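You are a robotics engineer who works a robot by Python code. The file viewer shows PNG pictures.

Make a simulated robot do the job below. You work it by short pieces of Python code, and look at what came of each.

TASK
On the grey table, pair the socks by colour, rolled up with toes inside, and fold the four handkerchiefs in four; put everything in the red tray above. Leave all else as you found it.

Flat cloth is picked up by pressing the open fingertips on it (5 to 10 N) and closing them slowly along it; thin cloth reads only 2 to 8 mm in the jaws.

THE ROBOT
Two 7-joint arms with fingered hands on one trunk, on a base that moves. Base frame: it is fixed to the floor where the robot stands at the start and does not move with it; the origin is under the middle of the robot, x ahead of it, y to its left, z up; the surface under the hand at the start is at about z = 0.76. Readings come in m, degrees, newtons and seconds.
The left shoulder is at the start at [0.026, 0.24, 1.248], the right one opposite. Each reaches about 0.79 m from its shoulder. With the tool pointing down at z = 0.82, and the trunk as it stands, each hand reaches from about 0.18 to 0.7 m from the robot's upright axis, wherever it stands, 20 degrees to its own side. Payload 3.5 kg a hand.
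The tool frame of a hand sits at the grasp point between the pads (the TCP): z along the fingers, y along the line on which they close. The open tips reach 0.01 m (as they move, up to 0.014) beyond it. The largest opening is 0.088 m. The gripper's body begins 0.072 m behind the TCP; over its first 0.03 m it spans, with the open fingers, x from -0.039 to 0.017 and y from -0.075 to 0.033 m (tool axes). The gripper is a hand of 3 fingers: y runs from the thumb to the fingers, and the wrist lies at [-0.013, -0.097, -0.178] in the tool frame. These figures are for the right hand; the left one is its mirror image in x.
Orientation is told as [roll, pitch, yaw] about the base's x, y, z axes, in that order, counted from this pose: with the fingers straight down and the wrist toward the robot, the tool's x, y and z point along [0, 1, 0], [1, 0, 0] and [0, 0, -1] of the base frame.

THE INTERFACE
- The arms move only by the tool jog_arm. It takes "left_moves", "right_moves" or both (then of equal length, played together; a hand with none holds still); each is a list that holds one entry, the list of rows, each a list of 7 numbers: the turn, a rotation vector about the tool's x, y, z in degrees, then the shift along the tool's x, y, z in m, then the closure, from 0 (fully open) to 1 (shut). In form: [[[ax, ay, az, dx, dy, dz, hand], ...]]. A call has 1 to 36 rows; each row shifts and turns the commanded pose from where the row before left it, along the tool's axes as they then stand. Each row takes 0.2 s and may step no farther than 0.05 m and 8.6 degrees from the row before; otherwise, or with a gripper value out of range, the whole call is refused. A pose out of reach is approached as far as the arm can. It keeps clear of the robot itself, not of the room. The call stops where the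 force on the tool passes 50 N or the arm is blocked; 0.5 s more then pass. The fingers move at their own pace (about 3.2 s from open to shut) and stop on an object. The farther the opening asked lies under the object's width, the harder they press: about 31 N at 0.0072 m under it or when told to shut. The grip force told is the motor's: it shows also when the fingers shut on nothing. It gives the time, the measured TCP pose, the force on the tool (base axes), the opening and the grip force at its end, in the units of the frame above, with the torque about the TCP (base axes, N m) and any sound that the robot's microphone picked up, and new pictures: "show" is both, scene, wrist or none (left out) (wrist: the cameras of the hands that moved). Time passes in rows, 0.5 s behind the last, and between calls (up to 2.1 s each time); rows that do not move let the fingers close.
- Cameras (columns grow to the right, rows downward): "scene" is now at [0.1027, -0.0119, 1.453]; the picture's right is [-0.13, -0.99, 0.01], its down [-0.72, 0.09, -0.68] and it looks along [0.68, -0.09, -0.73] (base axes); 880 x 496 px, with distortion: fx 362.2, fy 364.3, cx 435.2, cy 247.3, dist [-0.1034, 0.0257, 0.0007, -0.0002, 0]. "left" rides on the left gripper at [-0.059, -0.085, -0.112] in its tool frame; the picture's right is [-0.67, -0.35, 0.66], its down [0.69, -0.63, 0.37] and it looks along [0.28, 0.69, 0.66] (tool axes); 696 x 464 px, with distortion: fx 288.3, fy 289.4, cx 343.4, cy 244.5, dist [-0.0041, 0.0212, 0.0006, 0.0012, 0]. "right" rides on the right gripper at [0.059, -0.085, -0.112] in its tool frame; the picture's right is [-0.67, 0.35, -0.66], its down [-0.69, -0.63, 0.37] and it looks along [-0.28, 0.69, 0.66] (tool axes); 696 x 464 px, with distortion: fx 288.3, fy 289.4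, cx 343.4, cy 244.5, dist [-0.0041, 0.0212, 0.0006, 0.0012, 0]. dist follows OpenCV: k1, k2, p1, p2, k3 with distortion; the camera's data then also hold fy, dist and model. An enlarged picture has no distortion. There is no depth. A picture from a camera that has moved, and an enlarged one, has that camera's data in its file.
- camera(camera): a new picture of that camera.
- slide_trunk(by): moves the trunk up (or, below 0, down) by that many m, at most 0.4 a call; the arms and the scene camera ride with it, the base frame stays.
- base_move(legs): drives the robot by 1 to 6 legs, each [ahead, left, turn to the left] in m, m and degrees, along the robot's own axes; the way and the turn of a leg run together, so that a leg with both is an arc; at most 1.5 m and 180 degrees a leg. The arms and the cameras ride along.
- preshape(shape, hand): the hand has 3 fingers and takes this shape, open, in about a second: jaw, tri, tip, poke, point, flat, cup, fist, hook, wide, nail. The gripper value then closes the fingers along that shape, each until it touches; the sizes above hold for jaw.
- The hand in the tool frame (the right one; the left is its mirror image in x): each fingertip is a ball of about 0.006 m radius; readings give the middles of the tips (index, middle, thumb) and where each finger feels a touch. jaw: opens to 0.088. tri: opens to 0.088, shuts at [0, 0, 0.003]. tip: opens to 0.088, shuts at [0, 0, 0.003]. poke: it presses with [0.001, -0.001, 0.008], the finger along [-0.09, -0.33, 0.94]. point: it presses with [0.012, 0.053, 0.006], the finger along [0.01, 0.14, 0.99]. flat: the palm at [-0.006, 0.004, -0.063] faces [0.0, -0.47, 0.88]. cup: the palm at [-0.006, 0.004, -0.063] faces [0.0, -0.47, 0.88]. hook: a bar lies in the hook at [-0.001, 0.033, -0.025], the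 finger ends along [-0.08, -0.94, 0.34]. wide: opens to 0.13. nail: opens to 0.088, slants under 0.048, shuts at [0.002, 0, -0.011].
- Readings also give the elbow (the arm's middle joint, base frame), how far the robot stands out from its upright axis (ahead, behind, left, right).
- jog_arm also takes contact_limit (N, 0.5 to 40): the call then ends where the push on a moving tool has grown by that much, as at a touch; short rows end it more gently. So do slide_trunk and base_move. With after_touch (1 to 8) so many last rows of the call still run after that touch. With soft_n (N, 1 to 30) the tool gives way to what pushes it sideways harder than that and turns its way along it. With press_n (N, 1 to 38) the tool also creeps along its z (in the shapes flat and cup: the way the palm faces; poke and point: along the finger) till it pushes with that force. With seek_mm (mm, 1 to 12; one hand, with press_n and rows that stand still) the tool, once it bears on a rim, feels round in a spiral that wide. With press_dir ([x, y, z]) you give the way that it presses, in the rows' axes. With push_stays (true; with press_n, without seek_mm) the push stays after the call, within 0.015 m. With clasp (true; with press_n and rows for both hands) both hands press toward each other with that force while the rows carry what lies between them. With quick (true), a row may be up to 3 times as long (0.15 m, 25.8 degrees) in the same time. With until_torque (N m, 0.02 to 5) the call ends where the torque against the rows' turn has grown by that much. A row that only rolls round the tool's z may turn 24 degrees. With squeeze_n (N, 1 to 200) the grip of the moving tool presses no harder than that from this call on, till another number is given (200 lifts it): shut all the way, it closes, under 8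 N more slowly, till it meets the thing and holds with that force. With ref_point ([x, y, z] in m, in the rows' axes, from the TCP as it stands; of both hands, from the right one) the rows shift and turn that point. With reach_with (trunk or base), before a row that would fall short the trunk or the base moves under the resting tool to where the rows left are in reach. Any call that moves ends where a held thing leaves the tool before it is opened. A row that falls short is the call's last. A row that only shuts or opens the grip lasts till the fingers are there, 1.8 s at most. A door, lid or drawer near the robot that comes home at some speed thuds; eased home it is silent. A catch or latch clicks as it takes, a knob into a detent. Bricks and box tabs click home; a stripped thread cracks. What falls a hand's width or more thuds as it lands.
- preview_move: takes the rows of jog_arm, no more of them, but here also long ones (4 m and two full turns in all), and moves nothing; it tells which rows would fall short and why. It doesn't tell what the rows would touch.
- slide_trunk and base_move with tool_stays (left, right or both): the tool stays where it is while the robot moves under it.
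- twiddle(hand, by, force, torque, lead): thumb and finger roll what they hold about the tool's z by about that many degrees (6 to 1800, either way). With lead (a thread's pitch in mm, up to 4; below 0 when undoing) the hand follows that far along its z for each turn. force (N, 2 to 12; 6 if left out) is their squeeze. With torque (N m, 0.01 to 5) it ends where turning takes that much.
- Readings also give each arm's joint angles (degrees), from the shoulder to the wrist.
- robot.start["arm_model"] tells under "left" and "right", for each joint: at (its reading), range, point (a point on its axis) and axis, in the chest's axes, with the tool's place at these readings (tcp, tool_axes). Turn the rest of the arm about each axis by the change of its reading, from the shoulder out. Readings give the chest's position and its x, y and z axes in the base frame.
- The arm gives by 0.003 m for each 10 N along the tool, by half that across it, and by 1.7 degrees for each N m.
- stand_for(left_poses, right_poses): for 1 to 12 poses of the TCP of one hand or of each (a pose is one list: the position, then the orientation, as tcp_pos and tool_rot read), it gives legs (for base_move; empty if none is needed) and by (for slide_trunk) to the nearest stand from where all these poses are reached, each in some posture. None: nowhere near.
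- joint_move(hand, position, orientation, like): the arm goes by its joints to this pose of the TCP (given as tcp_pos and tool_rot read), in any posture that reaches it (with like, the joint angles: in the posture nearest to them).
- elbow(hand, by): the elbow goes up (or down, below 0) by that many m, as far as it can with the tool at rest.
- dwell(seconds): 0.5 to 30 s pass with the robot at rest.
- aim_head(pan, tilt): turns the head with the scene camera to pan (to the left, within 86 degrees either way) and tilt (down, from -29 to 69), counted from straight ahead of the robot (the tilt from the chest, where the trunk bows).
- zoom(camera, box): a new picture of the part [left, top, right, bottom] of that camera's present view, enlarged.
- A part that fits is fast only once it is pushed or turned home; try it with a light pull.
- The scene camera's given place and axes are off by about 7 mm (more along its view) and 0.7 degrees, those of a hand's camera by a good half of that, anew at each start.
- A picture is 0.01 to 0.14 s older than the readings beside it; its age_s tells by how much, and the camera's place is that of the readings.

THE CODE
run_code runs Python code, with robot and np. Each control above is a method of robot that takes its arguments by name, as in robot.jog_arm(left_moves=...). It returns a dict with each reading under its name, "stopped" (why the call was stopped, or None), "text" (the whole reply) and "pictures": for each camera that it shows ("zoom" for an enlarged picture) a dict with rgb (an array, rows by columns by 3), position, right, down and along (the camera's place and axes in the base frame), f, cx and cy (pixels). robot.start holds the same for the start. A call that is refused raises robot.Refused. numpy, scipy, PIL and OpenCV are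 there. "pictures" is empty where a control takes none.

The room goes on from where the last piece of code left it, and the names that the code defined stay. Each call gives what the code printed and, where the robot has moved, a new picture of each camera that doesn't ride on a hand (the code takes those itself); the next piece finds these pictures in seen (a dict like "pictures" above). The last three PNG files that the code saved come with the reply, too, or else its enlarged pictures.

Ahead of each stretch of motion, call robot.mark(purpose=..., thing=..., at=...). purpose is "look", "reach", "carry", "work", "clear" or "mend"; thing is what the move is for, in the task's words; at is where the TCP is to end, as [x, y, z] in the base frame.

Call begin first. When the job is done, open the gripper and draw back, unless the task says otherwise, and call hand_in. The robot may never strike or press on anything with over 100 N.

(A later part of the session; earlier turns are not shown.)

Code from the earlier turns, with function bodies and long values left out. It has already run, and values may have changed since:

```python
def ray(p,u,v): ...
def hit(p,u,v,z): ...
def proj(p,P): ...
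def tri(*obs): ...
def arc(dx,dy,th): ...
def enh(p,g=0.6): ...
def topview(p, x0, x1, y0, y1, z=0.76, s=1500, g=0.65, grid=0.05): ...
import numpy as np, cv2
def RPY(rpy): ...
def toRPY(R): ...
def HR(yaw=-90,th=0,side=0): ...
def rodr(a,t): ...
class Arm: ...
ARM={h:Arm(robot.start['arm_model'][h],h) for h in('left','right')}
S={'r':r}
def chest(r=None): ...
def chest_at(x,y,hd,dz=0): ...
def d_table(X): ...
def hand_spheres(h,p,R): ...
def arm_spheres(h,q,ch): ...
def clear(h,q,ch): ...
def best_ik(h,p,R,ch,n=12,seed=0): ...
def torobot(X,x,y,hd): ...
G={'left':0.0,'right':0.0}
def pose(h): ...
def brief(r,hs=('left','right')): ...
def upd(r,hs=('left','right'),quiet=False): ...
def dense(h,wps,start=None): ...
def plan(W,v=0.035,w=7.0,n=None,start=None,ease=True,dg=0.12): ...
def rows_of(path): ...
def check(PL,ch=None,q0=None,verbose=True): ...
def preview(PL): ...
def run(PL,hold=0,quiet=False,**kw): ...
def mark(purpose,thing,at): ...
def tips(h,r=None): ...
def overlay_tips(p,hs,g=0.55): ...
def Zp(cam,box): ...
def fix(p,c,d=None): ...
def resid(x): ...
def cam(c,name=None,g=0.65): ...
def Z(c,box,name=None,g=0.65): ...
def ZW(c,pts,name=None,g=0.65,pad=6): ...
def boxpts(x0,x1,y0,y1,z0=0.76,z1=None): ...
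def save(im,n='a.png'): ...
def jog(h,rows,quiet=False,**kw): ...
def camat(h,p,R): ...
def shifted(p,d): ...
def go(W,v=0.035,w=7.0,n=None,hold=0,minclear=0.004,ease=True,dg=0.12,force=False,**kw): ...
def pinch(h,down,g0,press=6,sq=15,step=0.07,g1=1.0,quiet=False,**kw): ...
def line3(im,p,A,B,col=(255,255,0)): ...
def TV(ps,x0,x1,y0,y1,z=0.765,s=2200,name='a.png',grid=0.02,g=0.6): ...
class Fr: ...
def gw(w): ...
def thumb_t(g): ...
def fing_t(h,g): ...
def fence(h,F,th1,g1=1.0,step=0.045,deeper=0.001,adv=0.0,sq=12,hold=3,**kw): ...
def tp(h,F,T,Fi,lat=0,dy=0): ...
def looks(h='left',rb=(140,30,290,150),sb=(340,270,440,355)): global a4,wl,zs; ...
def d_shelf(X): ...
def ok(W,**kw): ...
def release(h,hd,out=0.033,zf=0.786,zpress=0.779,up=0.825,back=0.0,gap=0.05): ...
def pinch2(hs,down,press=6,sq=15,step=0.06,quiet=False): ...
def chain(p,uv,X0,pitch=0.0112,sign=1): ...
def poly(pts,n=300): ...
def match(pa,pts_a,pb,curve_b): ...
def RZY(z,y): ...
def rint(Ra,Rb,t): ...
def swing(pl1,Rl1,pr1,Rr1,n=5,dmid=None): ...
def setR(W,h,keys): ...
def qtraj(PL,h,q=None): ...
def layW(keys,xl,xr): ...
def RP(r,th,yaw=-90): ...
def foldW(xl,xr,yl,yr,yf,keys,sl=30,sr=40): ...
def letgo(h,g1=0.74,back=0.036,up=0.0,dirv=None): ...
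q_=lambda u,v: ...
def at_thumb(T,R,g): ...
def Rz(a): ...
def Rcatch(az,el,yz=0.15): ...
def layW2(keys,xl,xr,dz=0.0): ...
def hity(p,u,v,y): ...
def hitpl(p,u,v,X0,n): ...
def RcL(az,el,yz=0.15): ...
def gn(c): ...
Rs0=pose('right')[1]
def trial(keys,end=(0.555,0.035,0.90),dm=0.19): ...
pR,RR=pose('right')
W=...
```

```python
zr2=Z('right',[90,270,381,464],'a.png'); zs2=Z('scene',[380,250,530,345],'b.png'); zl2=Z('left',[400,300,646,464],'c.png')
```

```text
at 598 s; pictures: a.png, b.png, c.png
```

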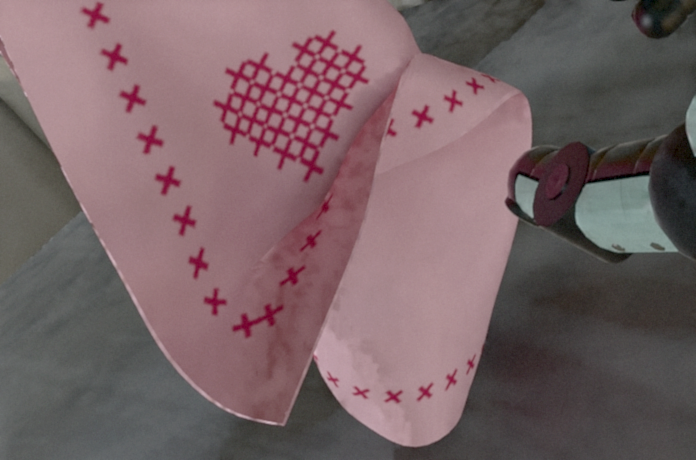

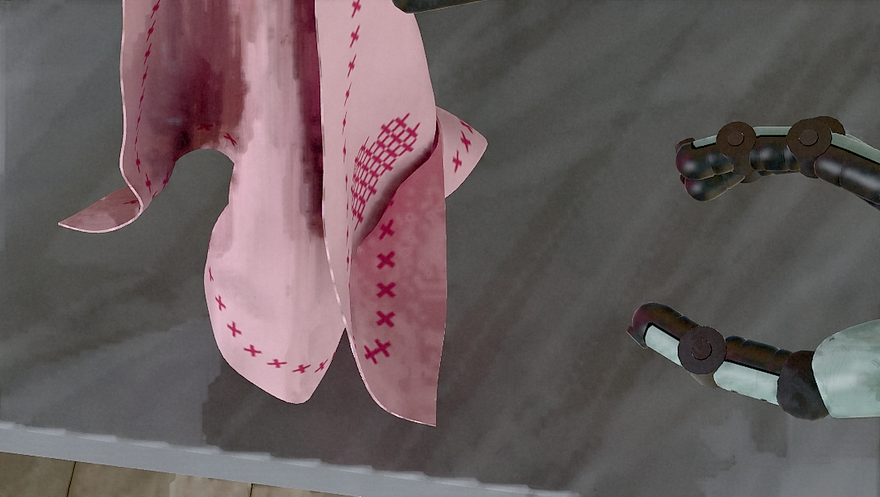

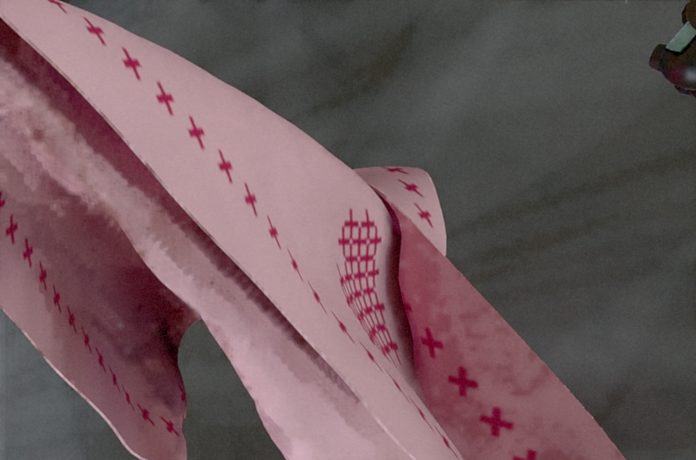

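```python
Q={}
for nm,a,b in [('tip',(283,425),(436,425)),('st',(257,320),(377,351)),('stA',(246,326),(371,355)),('stB',(270,314),(383,347)),('d1',(292,276),(385,318)),('d2',(311,241),(386,290)),('d3',(325,207),(386,260)),('htip',(312,168),(358,213))]:
    Q[nm],e=tri((zr2,*a),(zs2,*b)); print(nm,Q[nm].round(4),e)
match(zr2,[(215,301),(199,263),(184,220),(149,139),(114,57)],zs2,[(362,340),(352,300),(349,260),(345,160),(350,65),(356,0)])
print('edge'); match(zr2,[(240,413),(200,392),(160,340),(100,240)],zs2,[(436,425),(400,417),(372,398),(350,345),(332,280),(322,200),(317,0)])
print('side'); match(zr2,[(310,360),(345,270)],zs2,[(436,425),(443,320),(445,230),(440,130)])
```

```text
tip [0.5871 0.1011 0.8713] [0.0004, 0.0004]
st [0.6068 0.0825 0.8781] [0.0008, 0.0008]
stA [0.6084 0.0843 0.8786] [0.0008, 0.0008]
stB [0.6052 0.0805 0.8771] [0.0008, 0.0008]
d1 [0.6058 0.071  0.8778] [0.0009, 0.0009]
d2 [0.6065 0.0617 0.8786] [0.0011, 0.0011]
d3 [0.6076 0.0524 0.8804] [0.0011, 0.0011]
htip [0.618  0.0404 0.8854] [0.0006, 0.0006]
(215, 301) [360. 333.] [0.6119 0.083  0.8872] 0.0001
(199, 263) [354. 307.] [0.6143 0.0789 0.8952] 0.0
(184, 220) [350. 277.] [0.6158 0.0745 0.9044] 0.0
(149, 139) [347. 222.] [0.6173 0.0678 0.9235] 0.0
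(114, 57) [345. 165.] [0.6186 0.0612 0.9428] 0.0
edge
(240, 413) [387. 408.] [0.602  0.0983 0.8716] 0.0
(200, 392) [371. 396.] [0.6067 0.0987 0.8797] 0.0001
(160, 340) [358. 365.] [0.6108 0.0957 0.8924] 0.0001
(100, 240) [338. 301.] [0.6174 0.0882 0.9145] 0.0
side
(310, 360) [439. 383.] [0.5877 0.0889 0.8736] 0.0
(345, 270) [443. 320.] [0.5885 0.0701 0.8777] 0.0
at 598 s; pictures: none, as the robot has not moved
```

```python
Rc=Rcatch(-52,0,1.1); print(toRPY(Rc))
T=np.array([0.6045,0.085,0.877])-Rc[:,2]*0.003
W={'right':[((0.532,0.10,0.89),rint(pose('right')[1],Rc,0.55),0.58),(T-Rc[:,2]*0.05,rint(pose('right')[1],Rc,0.95),0.62),(T-Rc[:,2]*0.036,Rc,0.64)]}
print(ok(W,v=0.025)); PL=plan(W,v=0.025); _=check(PL); print(qtraj(PL,'right')[::2].round())
W2={'right':W['right']+[(T,Rc,0.64)]}; print(ok(W2,v=0.025))
```

```text
[  90.      -47.7263 -142.    ]
(False, 0.117, "right hand would fall short: row 6, 7, 8, 9 (row 6: the arm would meet the robot's body; short by 0.011 m and 5.0 degrees; another posture of the arm ")
right rows 10 clear shelf/table/wall [0.204 0.117 0.396] at [0 0 0] ikerr 0.0125 qend [ -27.  -21.  -19.   93.  162.  -54. -113.]
arm-arm 0.191 at 0
[[  10.   37.  -41.  116.  152.   17.  -56.]
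 [  -2.   27.  -35.  117.  140.   13.  -61.]
 [ -17.    5.  -25.  114.  127.   -7.  -65.]
 [ -29.  -18.  -17.  107.  134.  -36.  -80.]
 [ -30.  -21.  -19.   96.  159.  -52. -108.]
 [ -27.  -21.  -19.   93.  162.  -54. -113.]]
(False, 0.101, "right hand would fall short: row 6, 7, 8, 9, 10, 11 (row 6: the arm would meet the robot's body; short by 0.013 m and 5.0 degrees; another posture of ")
at 598 s; pictures: scene
```

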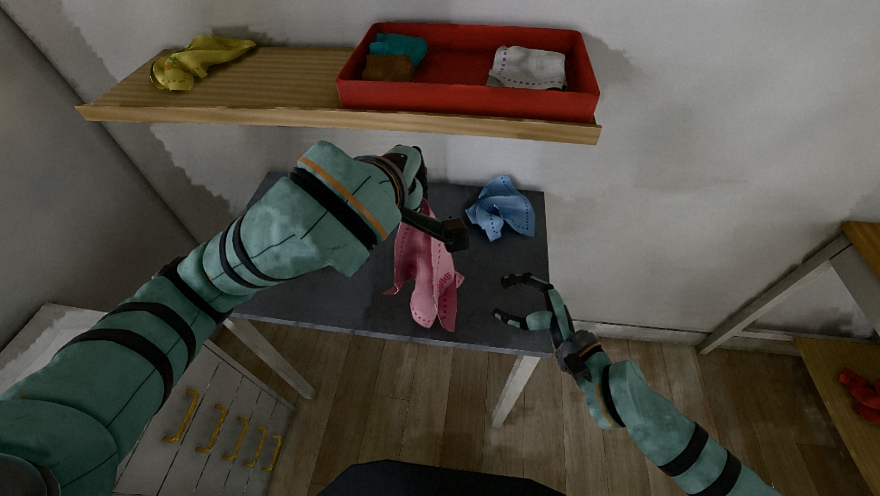

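```python
pL,RL=pose('left'); pR,RR=pose('right')
def cand(pn,yaw,yz=1.0,el=-3,az=-52):
    pn=np.array(pn); Rr_=Rz(yaw); Tn=pn+Rr_@(np.array([0.6045,0.085,0.877])-pL); Rc_=Rcatch(az+yaw,el,yz); Tn=Tn-Rc_[:,2]*0.003
    W={'left':[((pL+pn)/2,Rz(yaw/2)@RL,None),(pn,Rr_@RL,None)],'right':[((pR+Tn-Rc_[:,2]*0.06)/2+[-0.02,0.005,0],rint(RR,Rc_,0.5),0.58),(Tn-Rc_[:,2]*0.045,Rc_,0.62)]}
    W2={'left':W['left']+[(None,None,None)],'right':W['right']+[(Tn,Rc_,0.62)]}
    PL=plan(W2,v=0.02); print(pn,yaw,yz,Tn.round(3),ok(W2,v=0.02),qtraj(PL,'left')[-1].round(),qtraj(PL,'right')[-1].round()); return W,Tn,Rc_
_=cand((0.60,-0.01,1.075),28); _=cand((0.61,-0.02,1.075),20,0.8); _=cand((0.59,-0.02,1.075),35,0.9)
```

```text
[ 0.6   -0.01   1.075] 28 1.0 [0.541 0.022 0.877] (True, 0.04, 'every row is in reach') [ 152.   16. -133.  113.  102.  -67.  170.] [  1.  -2. -12.  85. 151. -47. -76.]
[ 0.61  -0.02   1.075] 20 0.8 [0.556 0.02  0.877] (True, 0.053, 'every row is in reach') [  96.   39.  -77.  118.   94. -136.  170.] [ -4. -12.  -9.  88. 144. -40. -79.]
[ 0.59  -0.02   1.075] 35 0.9 [0.527 0.005 0.877] (True, 0.025, 'every row is in reach') [ 155.    8. -137.  105.  115.  -63.  164.] [  7.   6. -14.  81. 156. -48. -69.]
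at 598 s; pictures: scene
```

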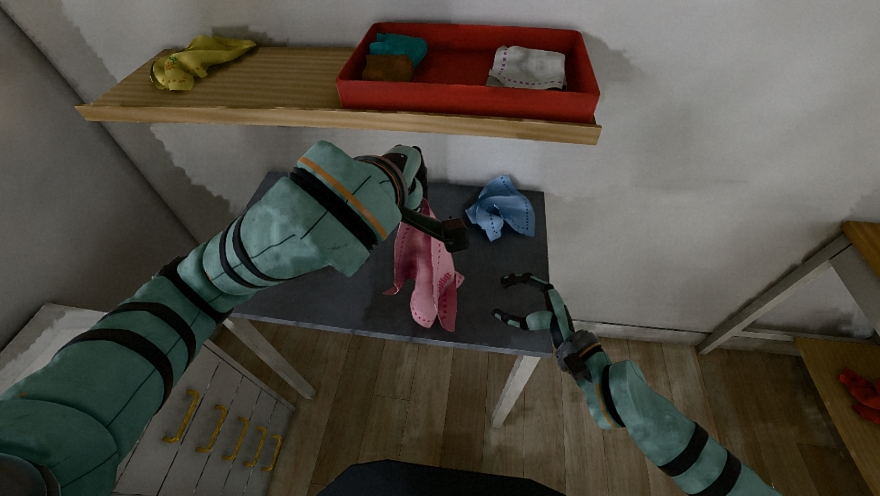

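```python
W,T,Rc=cand((0.615,-0.03,1.075),10,0.7,az=-46); _=cand((0.62,-0.03,1.075),5,0.6,az=-44)
```

```text
[ 0.615 -0.03   1.075] 10 0.7 [0.569 0.019 0.877] (False, 0.06, "right hand would fall short: row 9 (row 9: the arm would meet the robot's body; short by 0.005 m and 0.0 degrees; another posture of the arm reaches t") [  61.   23.  -40.  120.   71. -151.  134.] [ -6. -19.  -8.  88. 141. -38. -81.]
[ 0.62  -0.03   1.075] 5 0.6 [0.578 0.023 0.877] (False, 0.064, "right hand would fall short: row 6, 7, 8, 9 (row 6: the arm would meet the robot's body; short by 0.008 m and 2.0 degrees; another posture of the arm ") [  60.   27.  -38.  122.   67. -141.  124.] [ -9. -21. -11.  89. 145. -33. -87.]
at 598 s; pictures: scene
```

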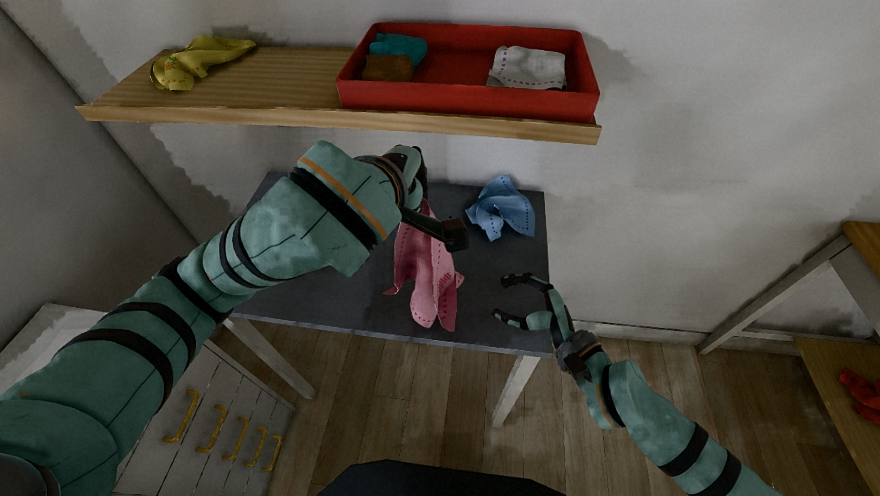

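```python
W,T,Rc=cand((0.60,-0.03,1.075),15,0.7,el=-6,az=-46)
mark('reach','pink handkerchief corner',T)
r=go(W,v=0.018,w=5,hold=5)
bx=boxpts(T[0]-0.05,T[0]+0.05,T[1]-0.04,T[1]+0.05,0.85,0.91)
zr2=ZW('right',bx,'a.png'); zs2=ZW('scene',bx,'b.png'); zl2=ZW('left',bx,'c.png')
print(T)
```

```text
[ 0.6   -0.03   1.075] 15 0.7 [0.55  0.015 0.877] (True, 0.059, 'every row is in reach') [  67.   23.  -45.  116.   83. -162.  153.] [ -4.  -8. -13.  91. 140. -31. -75.]
L p [0.6002, -0.0302, 1.0751] rot [-8.4, -17.7, -70.1] F [0.0, -1.2, -2.1] w 0.0053 gf 14.8 q [74.6, 29.6, -53.6, 116.6, 86.6, -153.9, 157.6]
R p [0.5123, 0.0383, 0.8822] rot [82.7, -34.6, -117.1] F [-1.5, -0.6, 3.0] w 0.0341 gf 0.0 q [-9.0, -3.7, -11.7, 98.8, 138.0, -31.8, -68.3]
  > left joints allow a turn about the tool's z of: [340.0, 0.0]
  > right joints allow a turn about the tool's z of: [80.0, -220.0]
[0.5497 0.0146 0.8773]
at 604 s; pictures: scene, a.png, b.png, c.png
```

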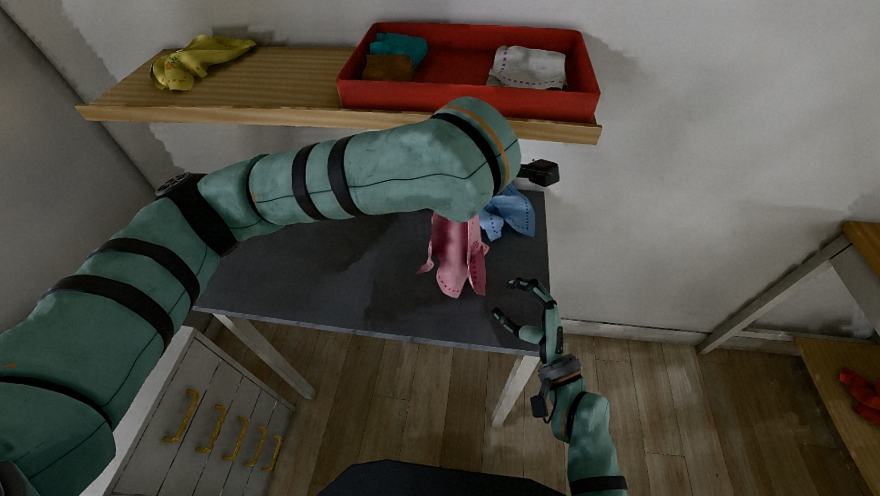

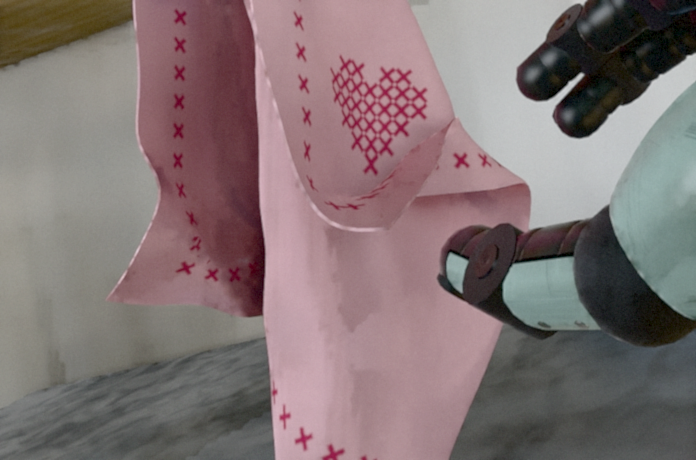

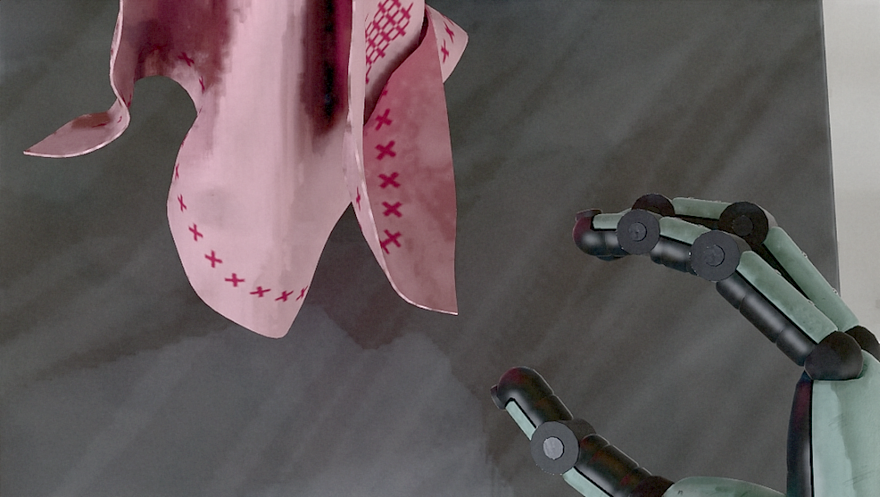

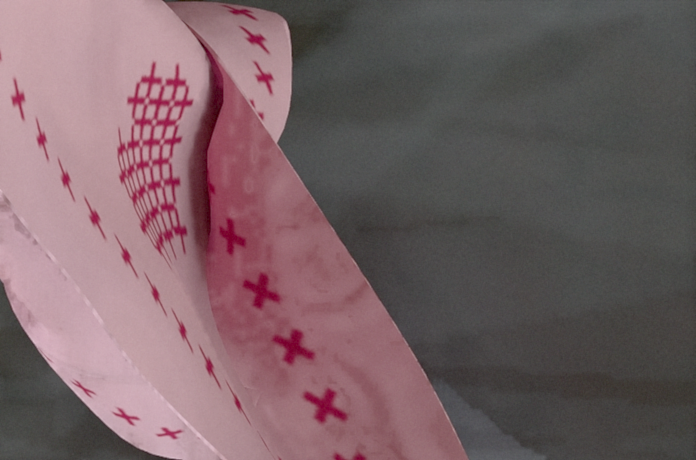

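```python
print(tri((zr2,385,229),(zs2,456,313)),tri((zr2,346,206),(zs2,390,240)))
zr2=ZW('right',bx,'a.png'); zs2=ZW('scene',bx,'b.png')
```

```text
(array([0.5451, 0.0392, 0.8757]), [0.0012, 0.0012]) (array([0.5644, 0.0208, 0.8812]), [0.0005, 0.0005])
at 604 s; pictures: a.png, b.png
```

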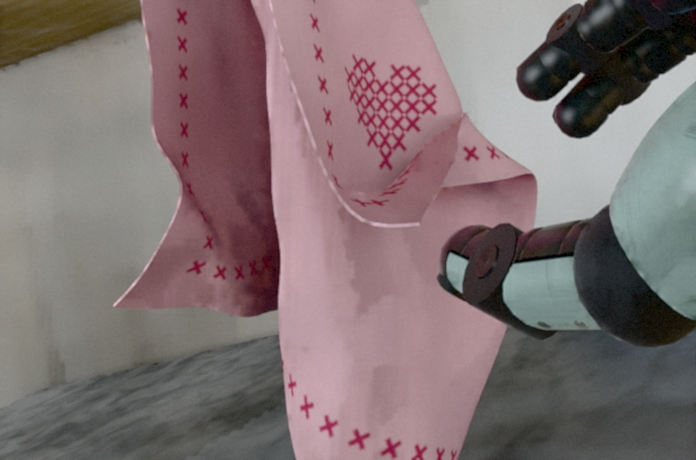

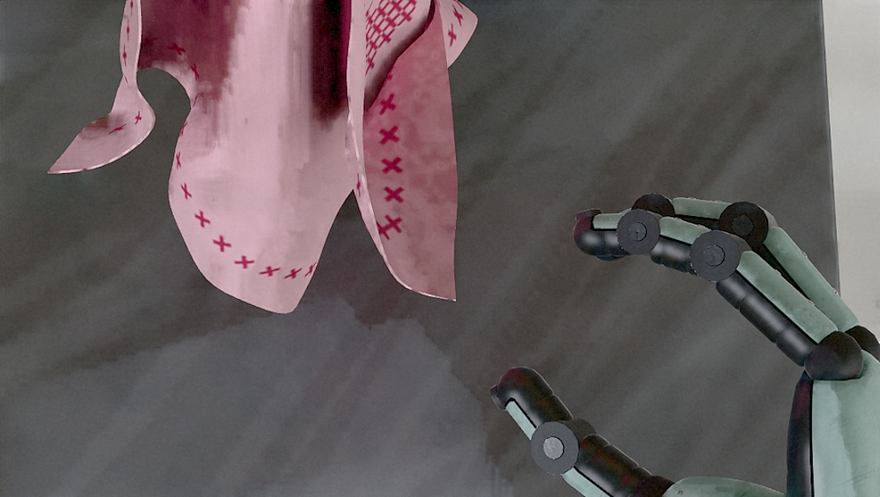

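```python
pts=[]
for i in range(10):
    z_=ZW('scene',bx); im=z_['rgb'].astype(int); m_=(im[...,0]-im[...,1]>25)&(im[...,0]>60); m_[:,:380]=False; m_[:,490:]=False; m_[380:]=False
    vv,uu=np.nonzero(m_); k=np.argmax(uu*0.7+vv); pts.append(hit(z_,uu[k],vv[k],0.876))
pts=np.array(pts); print(pts.round(4), pts.mean(0))
print(tri((zr2,420,225),(zs2,455,300)),tri((zr2,372,203),(zs2,390,227)))
```

```text
[[0.5449 0.0344 0.876 ]
 [0.5449 0.0344 0.876 ]
 [0.5447 0.0341 0.876 ]
 [0.5449 0.0344 0.876 ]
 [0.5449 0.0344 0.876 ]
 [0.5449 0.0344 0.876 ]
 [0.5447 0.0341 0.876 ]
 [0.5449 0.0344 0.876 ]
 [0.5449 0.0344 0.876 ]
 [0.5449 0.0344 0.876 ]] [0.5449 0.0344 0.876 ]
(array([0.5431, 0.0313, 0.8725]), [0.0015, 0.0015]) (array([0.5631, 0.0136, 0.8788]), [0.0015, 0.0015])
at 604 s; pictures: 1238_zoom.png, 1240_zoom.png, 1242_zoom.png
```

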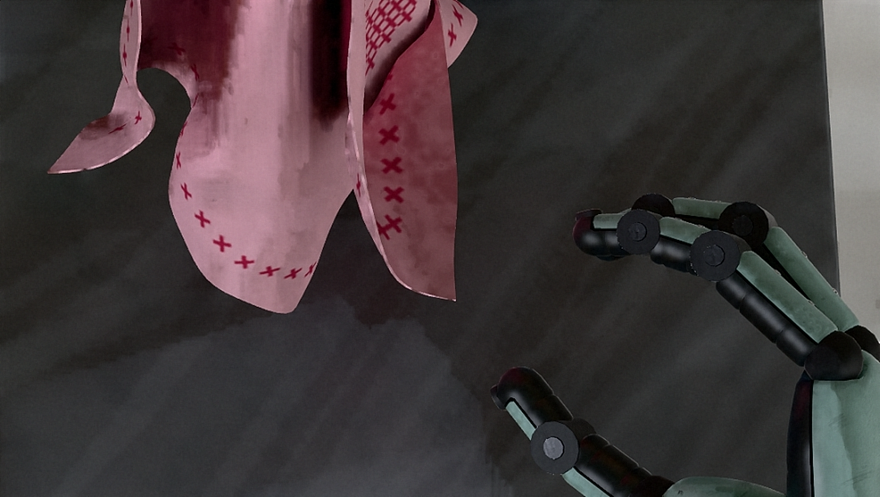

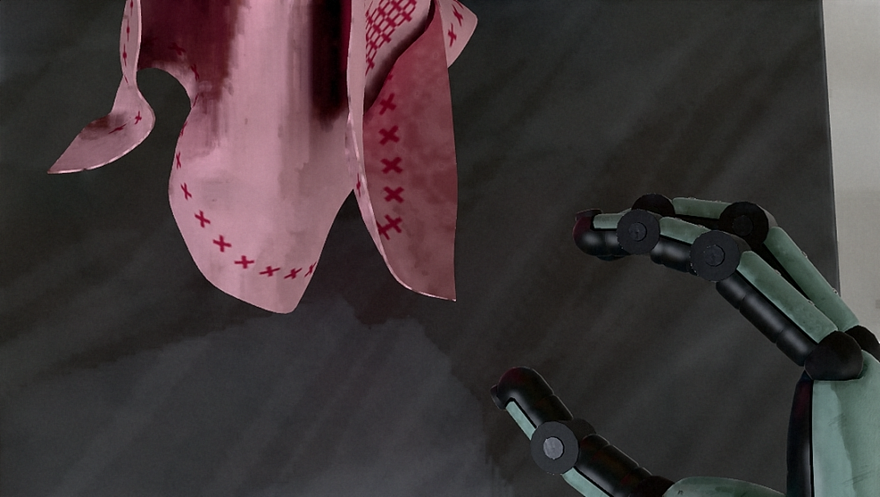

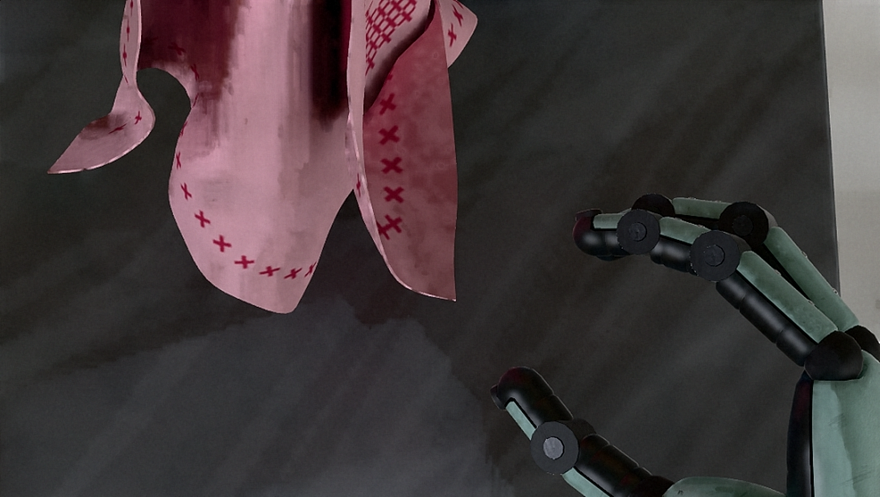

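```python
Rc=Rcatch(-34,-8,0.7)
T=np.array([0.5615,0.0185,0.879])-Rc[:,2]*0.003
W={'right':[(T-Rc[:,2]*0.022,Rc,0.62),(T,Rc,0.68),(T,Rc,1.0)]}
o=ok(W,v=0.012,dg=0.07,ease=False); print(o)
if o[0]:
    r=go(W,v=0.012,dg=0.07,ease=False,hold=3,squeeze_n=15)
    zr2=ZW('right',bx,'a.png'); zs2=ZW('scene',bx,'b.png')
```

```text
(True, 0.071, 'every row is in reach')
R p [0.559, 0.02, 0.88] rot [80.5, -34.3, -118.6] F [-0.7, 0.2, 3.0] w 0.0048 gf 15.4 q [-5.4, -6.6, -17.6, 94.5, 147.2, -23.0, -87.2]
  > right joints allow a turn about the tool's z of: [90.0, -360.0]
at 609 s; pictures: scene, a.png, b.png
```

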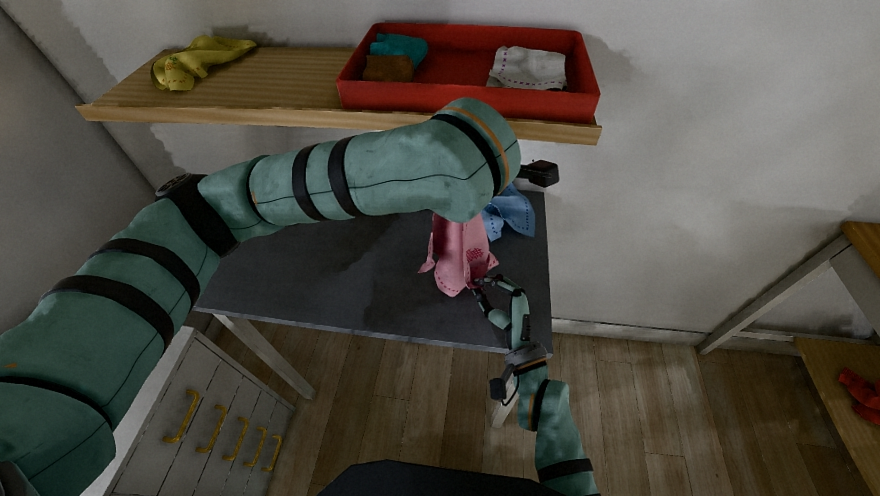

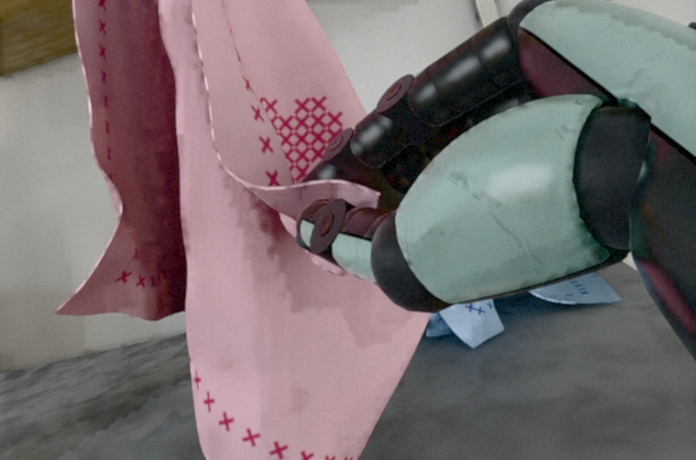

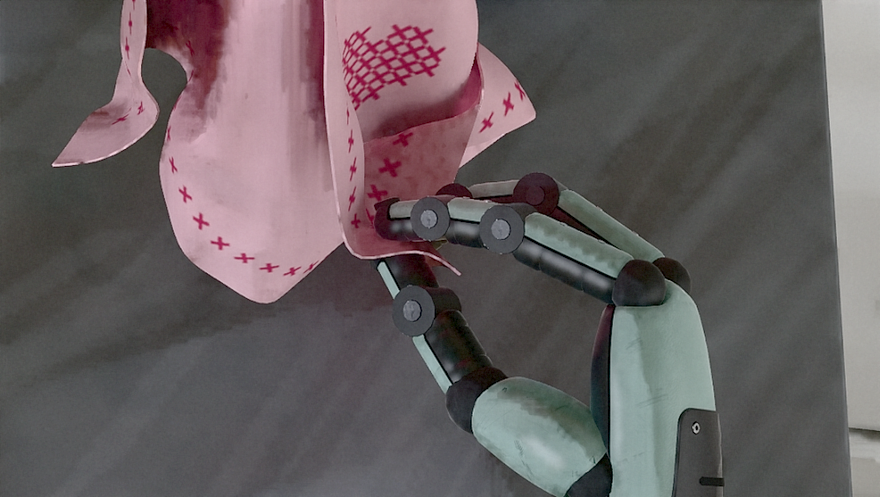

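```python
W=swing((0.608,0.07,1.02),RP(-30,5,-95),(0.408,0.07,1.02),RP(38,5,-85),n=6,dmid=0.195)
print(ok(W,v=0.03)); PL=plan(W,v=0.03); _=check(PL); print(qtraj(PL,'left')[::3].round()); print(qtraj(PL,'right')[::3].round())
print(np.linalg.norm(pose('left')[0]-pose('right')[0]))
```

```text
(True, 0.071, 'every row is in reach')
left rows 9 clear shelf/table/wall [0.077 0.254 0.328] at [0 9 0] ikerr 0.0001 qend [  43.   41.  -36.  139.   66. -100.  111.]
right rows 9 clear shelf/table/wall [0.151 0.071 0.389] at [8 0 0] ikerr 0.0002 qend [ 122.   85. -141.  140.  162.   25.  -27.]
arm-arm 0.183 at 5
[[  74.   29.  -54.  116.   85. -153.  157.]
 [  65.   36.  -46.  127.   78. -137.  141.]
 [  52.   41.  -39.  136.   71. -115.  123.]
 [  43.   41.  -36.  139.   66. -100.  111.]]
[[  -5.   -7.  -17.   94.  147.  -23.  -87.]
 [   3.   32.  -34.  119.  147.   18.  -79.]
 [  39.   78.  -61.  137.  162.   38.  -60.]
 [ 122.   85. -141.  140.  162.   25.  -27.]]
0.20568923160924096
at 609 s; pictures: scene
```

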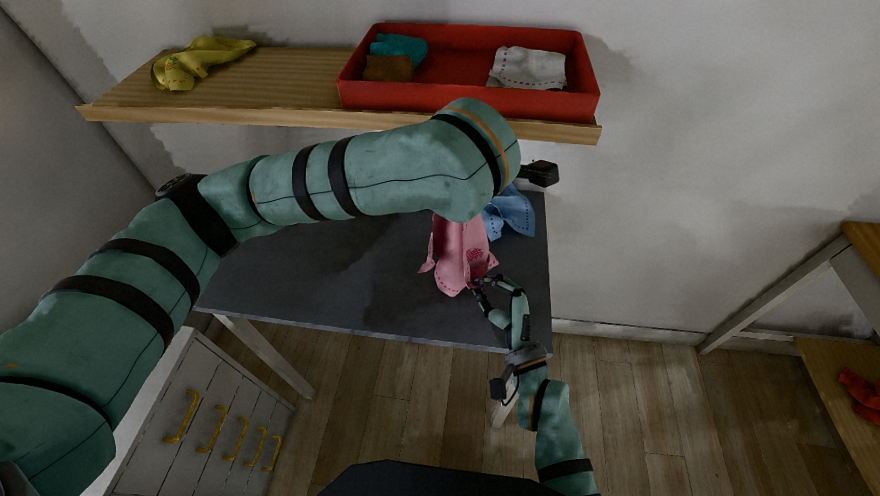

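```python
def seqcheck(Ws,v=0.03,show=True):
    st={h:(*pose(h),G[h]) for h in ('left','right')}; q={h:np.array(S['r'][h+'_joint angles'],float) for h in st}; out=[]
    for W_ in Ws:
        PL=plan(W_,v=v,start=st)
        for h in PL:
            qt=qtraj(PL,h,q[h]); p_,R_,_,_=ARM[h].fk(qt[-1],chest()); er=max(np.linalg.norm(ARM[h].fk(qq,chest())[0]-pp[0]) for qq,pp in zip(qt,PL[h]))
            cl=np.min([clear(h,qq,chest()) for qq in qt],0)
            if show: print('  ',h[0],qt[-1].round(),'maxstep %.0f'%np.abs(np.diff(qt,axis=0)).max(),'err %.3f'%er,cl)
            q[h]=qt[-1]; st[h]=PL[h][-1]
xl,xr=0.608,0.408
for sr,th,yaw in [(38,12,-82),(25,10,-85),(25,15,-75),(50,5,-85)]:
    print(sr,th,yaw)
    Wa=swing((xl,0.05,1.02),RP(-30,th,-95),(xr,0.05,1.02),RP(sr,th,yaw),n=6,dmid=0.195)
    Wb=layW2([(0.095,1.01,0,30,sr),(0.10,0.975,-4,30,sr),(0.06,0.955,-6,30,sr),(0.015,0.92,-3,30,sr),(-0.025,0.885,2,30,sr)],xl,xr)
    Wc=foldW(xl,xr,0.073,0.073,-0.033,[(-0.1,0.872,8),(0.22,0.864,18),(0.55,0.846,28),(0.82,0.82,35),(0.96,0.796,38),(1,0.784,38)],30,min(sr,40))
    seqcheck([Wa,Wb,Wc])
```

```text
38 12 -82
   l [ 44.  46. -41. 138.  55. -89. 108.] maxstep 9 err 0.000 [0.077 0.266 0.328]
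   r [ 102.   89. -119.  137.  162.   23.  -37.] maxstep 30 err 0.000 [0.135 0.071 0.386]
   l [ 36.  33. -40. 109.  48. -71.  86.] maxstep 12 err 0.000 [0.12  0.15  0.308]
   r [  88.   66. -119.  110.  147.   22.  -11.] maxstep 16 err 0.004 [0.131 0.149 0.307]
   l [ -8.  14. -34. 104. -53. -13.  89.] maxstep 18 err 0.000 [0.122 0.053 0.297]
   r [  47.   56. -109.  104.   84.   77.  -33.] maxstep 12 err 0.000 [0.136 0.06  0.297]
25 10 -85
   l [ 44.  44. -39. 137.  58. -91. 108.] maxstep 7 err 0.000 [0.077 0.263 0.328]
   r [ 128.   75. -145.  141.  162.   42.  -36.] maxstep 44 err 0.004 [0.136 0.071 0.389]
   l [ 36.  34. -41. 109.  48. -70.  87.] maxstep 10 err 0.000 [0.12  0.15  0.308]
   r [ 107.   54. -140.  113.  157.   33.  -16.] maxstep 9 err 0.022 [0.121 0.154 0.308]
   l [ -7.  15. -35. 104. -55. -14.  92.] maxstep 18 err 0.000 [0.122 0.053 0.297]
   r [  67.   43. -135.  110.   97.  108.  -53.] maxstep 17 err 0.000 [0.125 0.062 0.298]
25 15 -75
   l [ 44.  47. -43. 139.  49. -86. 109.] maxstep 8 err 0.000 [0.077 0.272 0.328]
   r [ 120.   83. -137.  138.  162.   30.  -45.] maxstep 35 err 0.000 [0.135 0.071 0.388]
   l [ 33.  30. -37. 108.  48. -73.  83.] maxstep 14 err 0.000 [0.12  0.15  0.308]
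   r [ 107.   54. -140.  113.  158.   33.  -16.] maxstep 7 err 0.020 [0.121 0.154 0.308]
   l [ -9.  12. -32. 104. -46. -10.  79.] maxstep 17 err 0.000 [0.122 0.053 0.297]
   r [  67.   44. -135.  110.   97.  108.  -53.] maxstep 17 err 0.000 [0.125 0.062 0.298]
50 5 -85
   l [ 44.  42. -36. 135.  66. -97. 108.] maxstep 8 err 0.000 [0.077 0.255 0.328]
   r [  84.   92. -101.  133.  162.   12.  -22.] maxstep 23 err 0.000 [0.134 0.071 0.38 ]
   l [ 36.  34. -41. 109.  48. -70.  87.] maxstep 8 err 0.000 [0.12  0.15  0.308]
   r [ 59.  70. -85. 105. 146.   7. -12.] maxstep 7 err 0.000 [0.134 0.143 0.306]
   l [ -7.  15. -35. 104. -55. -14.  92.] maxstep 18 err 0.000 [0.12  0.053 0.295]
   r [ 32.  58. -89. 103.  80.  61. -27.] maxstep 14 err 0.000 [0.144 0.059 0.294]
at 609 s; pictures: none, as the robot has not moved
```

```python
Rs0=pose('right')[1]
for sr,k1,k2,k3 in [(30,Rcatch(-25,-40,0.3),HR(-100,20,28),RP(30,12,-92)),(35,Rcatch(-30,-40,0.4),HR(-102,22,30),RP(35,12,-90)),(25,Rcatch(-30,-45,0.4),HR(-102,22,22),RP(25,12,-92))]:
    print(sr)
    Wa=swing((xl,0.05,1.02),RP(-30,10,-95),(xr,0.05,1.02),k3,n=6,dmid=0.195); setR(Wa,'right',[(0,Rs0),(0.33,k1),(0.67,k2),(1,k3)])
    Wb=layW2([(0.095,1.01,0,30,sr),(0.10,0.975,-4,30,sr),(0.06,0.955,-6,30,sr),(0.015,0.92,-3,30,sr),(-0.025,0.885,2,30,sr)],xl,xr)
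    Wc=foldW(xl,xr,0.073,0.073,-0.033,[(-0.1,0.872,8),(0.22,0.864,18),(0.55,0.846,28),(0.82,0.82,35),(0.96,0.796,38),(1,0.784,38)],30,min(sr,40))
    seqcheck([Wa,Wb,Wc])
```

```text
30
   l [ 44.  45. -39. 137.  58. -91. 108.] maxstep 8 err 0.000 [0.077 0.264 0.328]
   r [  22.   22.   -8.  142.  162.  118. -170.] maxstep 28 err 0.015 [0.135 0.071 0.388]
   l [ 38.  36. -44. 109.  48. -69.  89.] maxstep 8 err 0.000 [0.12  0.15  0.308]
   r [  18.   12.  -11.  117.  162.   96. -170.] maxstep 10 err 0.029 [0.125 0.157 0.322]
   l [ -6.  17. -37. 104. -58. -16.  98.] maxstep 19 err 0.000 [0.122 0.053 0.297]
   r [-13.  26. -22. 107. 138.   0. -98.] maxstep 66 err 0.019 [0.125 0.062 0.311]
35
   l [ 44.  45. -39. 137.  58. -91. 108.] maxstep 8 err 0.000 [0.077 0.264 0.328]
   r [  21.   18.   -7.  142.  162.  117. -170.] maxstep 43 err 0.021 [0.135 0.071 0.389]
   l [ 37.  35. -43. 109.  48. -70.  88.] maxstep 8 err 0.000 [0.12  0.15  0.308]
   r [  17.    9.   -8.  117.  162.   96. -170.] maxstep 10 err 0.032 [0.126 0.158 0.323]
   l [ -6.  16. -36. 104. -56. -15.  95.] maxstep 19 err 0.000 [0.122 0.053 0.297]
   r [-12.  26. -21. 104. 142.  -7. -95.] maxstep 75 err 0.023 [0.126 0.06  0.312]
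25
   l [ 44.  45. -39. 137.  58. -91. 108.] maxstep 7 err 0.000 [0.077 0.264 0.328]
   r [  23.   26.  -10.  142.  162.  119. -170.] maxstep 37 err 0.011 [0.135 0.071 0.389]
   l [ 38.  36. -44. 109.  48. -69.  89.] maxstep 8 err 0.000 [0.12  0.15  0.308]
   r [  19.   15.  -13.  117.  162.   97. -170.] maxstep 10 err 0.026 [0.123 0.156 0.321]
   l [ -6.  17. -37. 104. -58. -16.  98.] maxstep 19 err 0.000 [0.122 0.053 0.297]
   r [ -13.   24.  -23.  109.  137.    7. -105.] maxstep 55 err 0.016 [0.124 0.062 0.309]
at 609 s; pictures: none, as the robot has not moved
```

```python
def seq2(Ws,db=(0,0),v=0.03,q=None,st=None):
    ch=chest(); ch=(ch[0]+np.r_[db,0],ch[1])+tuple(ch[2:])
    st=st or {h:(pose(h)[0]+np.r_[db,0],pose(h)[1],G[h]) for h in ('left','right')}; q=q or {h:np.array(S['r'][h+'_joint angles'],float) for h in st}
    for W_ in Ws:
        PL=plan(W_,v=v,start=st); s=''
        for h in PL:
            qq=q[h]; qt=[]; er=0
            for p_,R_,g_ in PL[h]:
                qq,e_=ARM[h].ik(p_,R_,qq,ch,it=25); qt.append(qq); er=max(er,e_)
            qt=np.array(qt); cl=np.min([clear(h,x_,ch) for x_ in qt],0)
            s+=' %s %s st%.0f e%.3f c%.3f'%(h[0],qt[-1].round().astype(int),np.abs(np.diff(qt,axis=0)).max(),er,cl.min())
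            q[h]=qt[-1]; st[h]=PL[h][-1]
        print(s)
pl_,Rl_=pose('left'); pr_,Rr_=pose('right')
def swing2(db,pl1,Rl1,pr1,Rr1,**k):
    global pose
    old=pose; pose=lambda h:(old(h)[0]+np.r_[db,0],old(h)[1])
    try: return swing(pl1,Rl1,pr1,Rr1,**k)
    finally: pose=old
for db in [(-0.07,0),(-0.07,0.03),(-0.04,0.04)]:
  for sr in (38,48):
    print(db,sr)
    Wa=swing2(db,(xl,0.06,1.015),RP(-30,10,-95),(xr,0.06,1.015),RP(sr,8,-85),n=6,dmid=0.195)
    Wb=layW2([(0.095,1.005,0,30,sr),(0.10,0.975,-4,30,sr),(0.06,0.955,-6,30,sr),(0.015,0.92,-3,30,sr),(-0.025,0.885,2,30,sr)],xl,xr)
    Wc=foldW(xl,xr,0.073,0.073,-0.033,[(-0.1,0.872,8),(0.22,0.864,18),(0.55,0.846,28),(0.82,0.82,35),(0.96,0.796,38),(1,0.784,38)],30,min(sr,40))
    Wd={'right':[((0.38,0.12,0.79),HR(-60,35,15),None),((0.35,0.06,0.775),HR(-20,33),None),((0.40,0.028,0.772),HR(0,33),None)]}
    We={'right':[((0.42,0.028,0.82),HR(0,25),None),((0.51,0.028,0.875),HR(0,0),None),((0.58,0.028,0.84),HR(0,-20),None),((0.62,0.028,0.79),HR(0,-32),None)]}
    seq2([Wa,Wb,Wc,Wd,We],db)
```

```text
(-0.07, 0) 38
 l [ 31  56 -27 141  62 -80  96] st10 e0.000 c0.077 r [ 114   70 -128  140  162   44  -29] st35 e0.000 c0.071
 l [ 19   1   1 110  52 -96  46] st34 e0.007 c0.120 r [ 102   48 -134  110  144   37    2] st13 e0.009 c0.131
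 l [-13  16 -22 107  44  -5 -10] st16 e0.000 c0.053 r [  66   36 -132  103   94  103  -42] st15 e0.000 c0.060
 r [  83   32 -145   70   43   72   -2] st9 e0.000 c0.055
 r [ 100  -19 -145   32  -35   57  123] st25 e0.000 c0.055
(-0.07, 0) 48
 l [ 32  56 -27 141  62 -80  97] st12 e0.000 c0.077 r [  89   78 -104  138  162   35  -33] st26 e0.000 c0.071
 l [ 19   1   1 110  52 -96  46] st34 e0.007 c0.120 r [  95   51 -131  107  124   38   19] st36 e0.003 c0.141
 l [-13  16 -22 107  43  -5 -10] st15 e0.000 c0.053 r [  68   35 -135  102   93  105  -39] st14 e0.000 c0.059
 r [  83   32 -145   70   43   72   -1] st9 e0.000 c0.055
 r [ 100  -19 -145   32  -35   57  123] st25 e0.000 c0.055
(-0.07, 0.03) 38
 l [ 35  55 -29 135  63 -77  93] st10 e0.000 c0.105 r [ 116   67 -130  134  162   38  -24] st35 e0.000 c0.083
 l [ 35  42 -36 104  57 -62  74] st8 e0.000 c0.120 r [  97   50 -127  103  150   28   -3] st7 e0.000 c0.131
 l [ -6  20 -26 103 -19  -5  59] st14 e0.000 c0.053 r [  63   40 -124  100   97   91  -38] st15 e0.000 c0.060
 r [  81   29 -145   60   39   76    4] st9 e0.000 c0.055
 r [  88  -21 -129   11  -60   71  115] st25 e0.007 c0.055
(-0.07, 0.03) 48
 l [ 35  55 -29 135  63 -77  93] st12 e0.000 c0.105 r [  92   76 -106  132  162   30  -28] st26 e0.000 c0.083
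 l [ 35  42 -36 104  57 -62  74] st8 e0.000 c0.120 r [  77   57 -103  100  147   18   -7] st8 e0.000 c0.141
 l [ -6  20 -26 103 -19  -5  59] st13 e0.000 c0.053 r [  52   46 -109   99   93   76  -36] st11 e0.000 c0.059
 r [  78   33 -136   60   31   70    9] st9 e0.000 c0.055
 r [  88  -21 -129   11  -60   71  115] st25 e0.007 c0.055
(-0.04, 0.04) 38
 l [ 40  51 -34 132  60 -80  97] st10 e0.000 c0.115 r [ 114   74 -129  132  162   31  -24] st34 e0.000 c0.088
 l [ 39  39 -40 101  55 -63  78] st8 e0.000 c0.120 r [  93   55 -122  101  149   22   -4] st8 e0.000 c0.131
 l [ -3  17 -28 101 -30  -8  69] st15 e0.000 c0.053 r [  57   47 -116   99   93   80  -33] st13 e0.000 c0.060
 r [  78   33 -141   55   31   78    8] st8 e0.000 c0.055
 r [  91  -18 -145   17  -40   68  112] st19 e0.000 c0.055
(-0.04, 0.04) 48
 l [ 40  50 -34 132  61 -80  97] st11 e0.000 c0.115 r [  89   81 -104  129  162   22  -26] st24 e0.000 c0.088
 l [ 39  39 -40 101  55 -63  78] st8 e0.000 c0.120 r [ 72  61 -97  98 147  11  -8] st9 e0.000 c0.141
 l [ -3  17 -28 101 -30  -8  69] st14 e0.000 c0.053 r [  46   51 -100   98   89   67  -30] st12 e0.000 c0.059
 r [  74   37 -128   55   20   73   14] st11 e0.000 c0.055
 r [  91  -18 -145   17  -40   68  112] st19 e0.000 c0.055
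at 609 s; pictures: none, as the robot has not moved
```

```python
sr=48
Wa=swing((xl,0.06,1.018),RP(-30,8,-95),(xr,0.06,1.018),RP(sr,5,-85),n=6,dmid=0.197)
Wb=layW2([(0.095,1.005,0,30,sr),(0.10,0.975,-4,30,sr),(0.06,0.955,-6,30,sr),(0.015,0.92,-3,30,sr),(-0.025,0.885,2,30,sr)],xl,xr)
Wc=foldW(xl,xr,0.073,0.073,-0.033,[(-0.1,0.872,8),(0.22,0.864,18),(0.55,0.846,28),(0.82,0.82,35),(0.96,0.796,38),(1,0.784,38)],30,40)
Wd={'right':[((0.38,0.12,0.79),HR(-60,35,15),None),((0.35,0.06,0.775),HR(-20,33),None),((0.40,0.028,0.772),HR(0,33),None)]}
We={'right':[((0.42,0.028,0.82),HR(0,25),None),((0.51,0.028,0.875),HR(0,0),None),((0.58,0.028,0.84),HR(0,-20),None),((0.62,0.028,0.79),HR(0,-32),None)]}
seq2([Wa,Wb,Wc,Wd,We])
o=ok(Wa,v=0.025,w=5); print(o)
if o[0]:
    mark('carry','pink handkerchief',(xl,0.06,1.018))
    r=go(Wa,v=0.025,w=5,hold=3)
    zs=ZW('scene',boxpts(0.36,0.66,-0.02,0.12,0.76,1.03),'a.png'); zl=cam('left','b.png'); zr=cam('right','c.png')
```

```text
l [ 43  43 -38 138  61 -95 109] st8 e0.000 c0.077 r [  90   92 -108  136  162   15  -25] st26 e0.000 c0.071
 l [ 37  35 -43 109  48 -70  88] st7 e0.000 c0.120 r [ 64  70 -91 106 145  10 -12] st7 e0.000 c0.140
 l [ -6  16 -36 104 -57 -15  96] st18 e0.000 c0.053 r [ 34  58 -92 103  80  63 -27] st13 e0.000 c0.059
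 r [  70   48 -120   67   11   68   14] st11 e0.000 c0.055
 r [ 109   -8 -145   59  -27   39  125] st23 e0.000 c0.055
(True, 0.071, 'every row is in reach')
L p [0.6083, 0.0599, 1.018] rot [-30.0, -8.0, -95.3] F [-0.6, -1.0, -0.6] w 0.0053 gf 14.7 q [43.8, 44.4, -38.5, 138.4, 61.2, -94.0, 109.4]
R p [0.4074, 0.0594, 1.0177] rot [48.2, -5.0, -84.8] F [0.3, 2.6, 0.9] w 0.0013 gf 15.2 q [89.5, 92.4, -107.4, 136.0, 163.0, 14.5, -25.5]
  > left joints allow a turn about the tool's z of: [50.0, -30.0]
  > right joints allow a turn about the tool's z of: [0.0, -10.0]
at 616 s; pictures: scene, a.png, b.png, c.png
```

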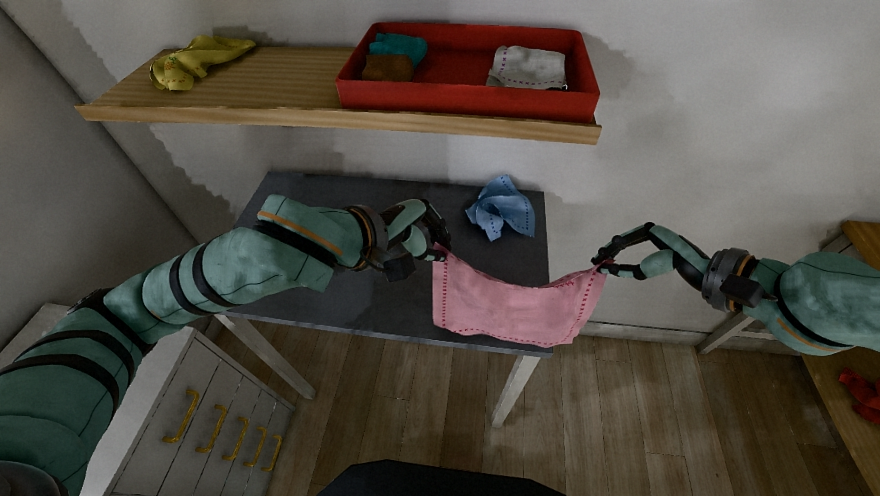

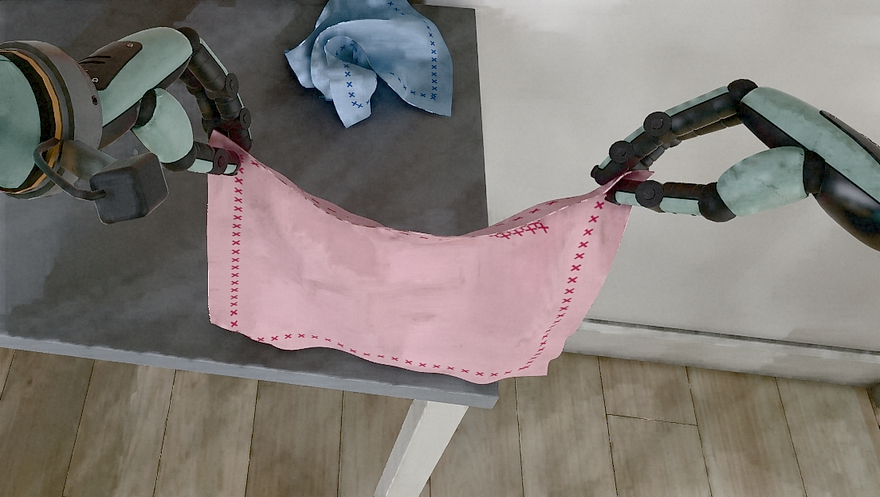

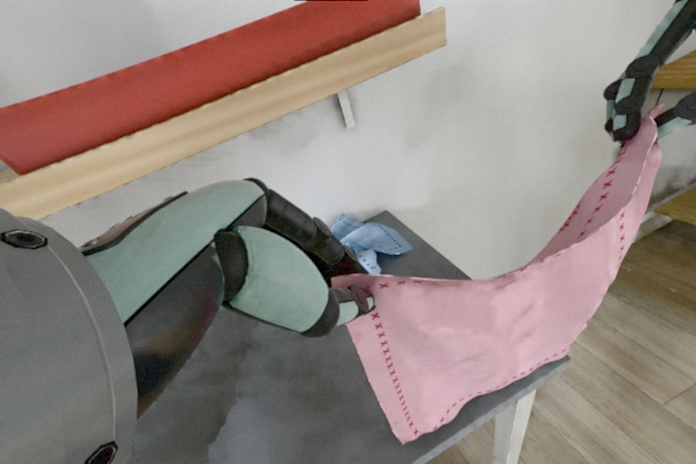

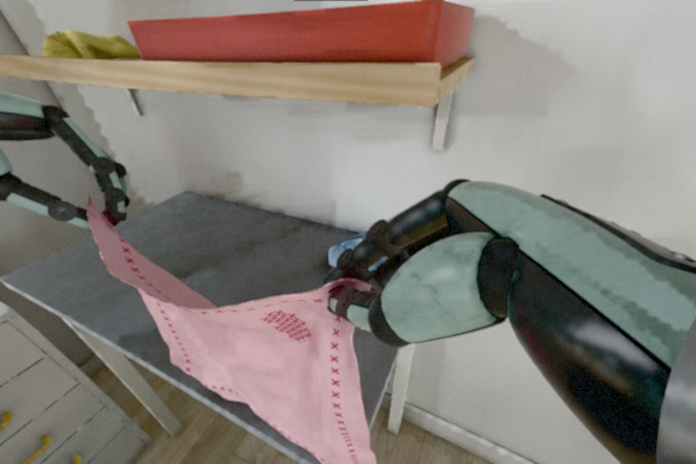

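```python
zl2=Z('left',[330,230,681,464],'a.png'); zs2=Z('scene',[410,240,630,364],'b.png')
print(tri((zl,404,444),(zs,210,322)),tri((zl,567,355),(zs,547,375)))
```

```text
(array([0.6228, 0.0724, 0.8348]), [0.0016, 0.0016]) (array([0.369 , 0.0397, 0.715 ]), [0.0162, 0.0162])
at 618 s; pictures: a.png, b.png
```

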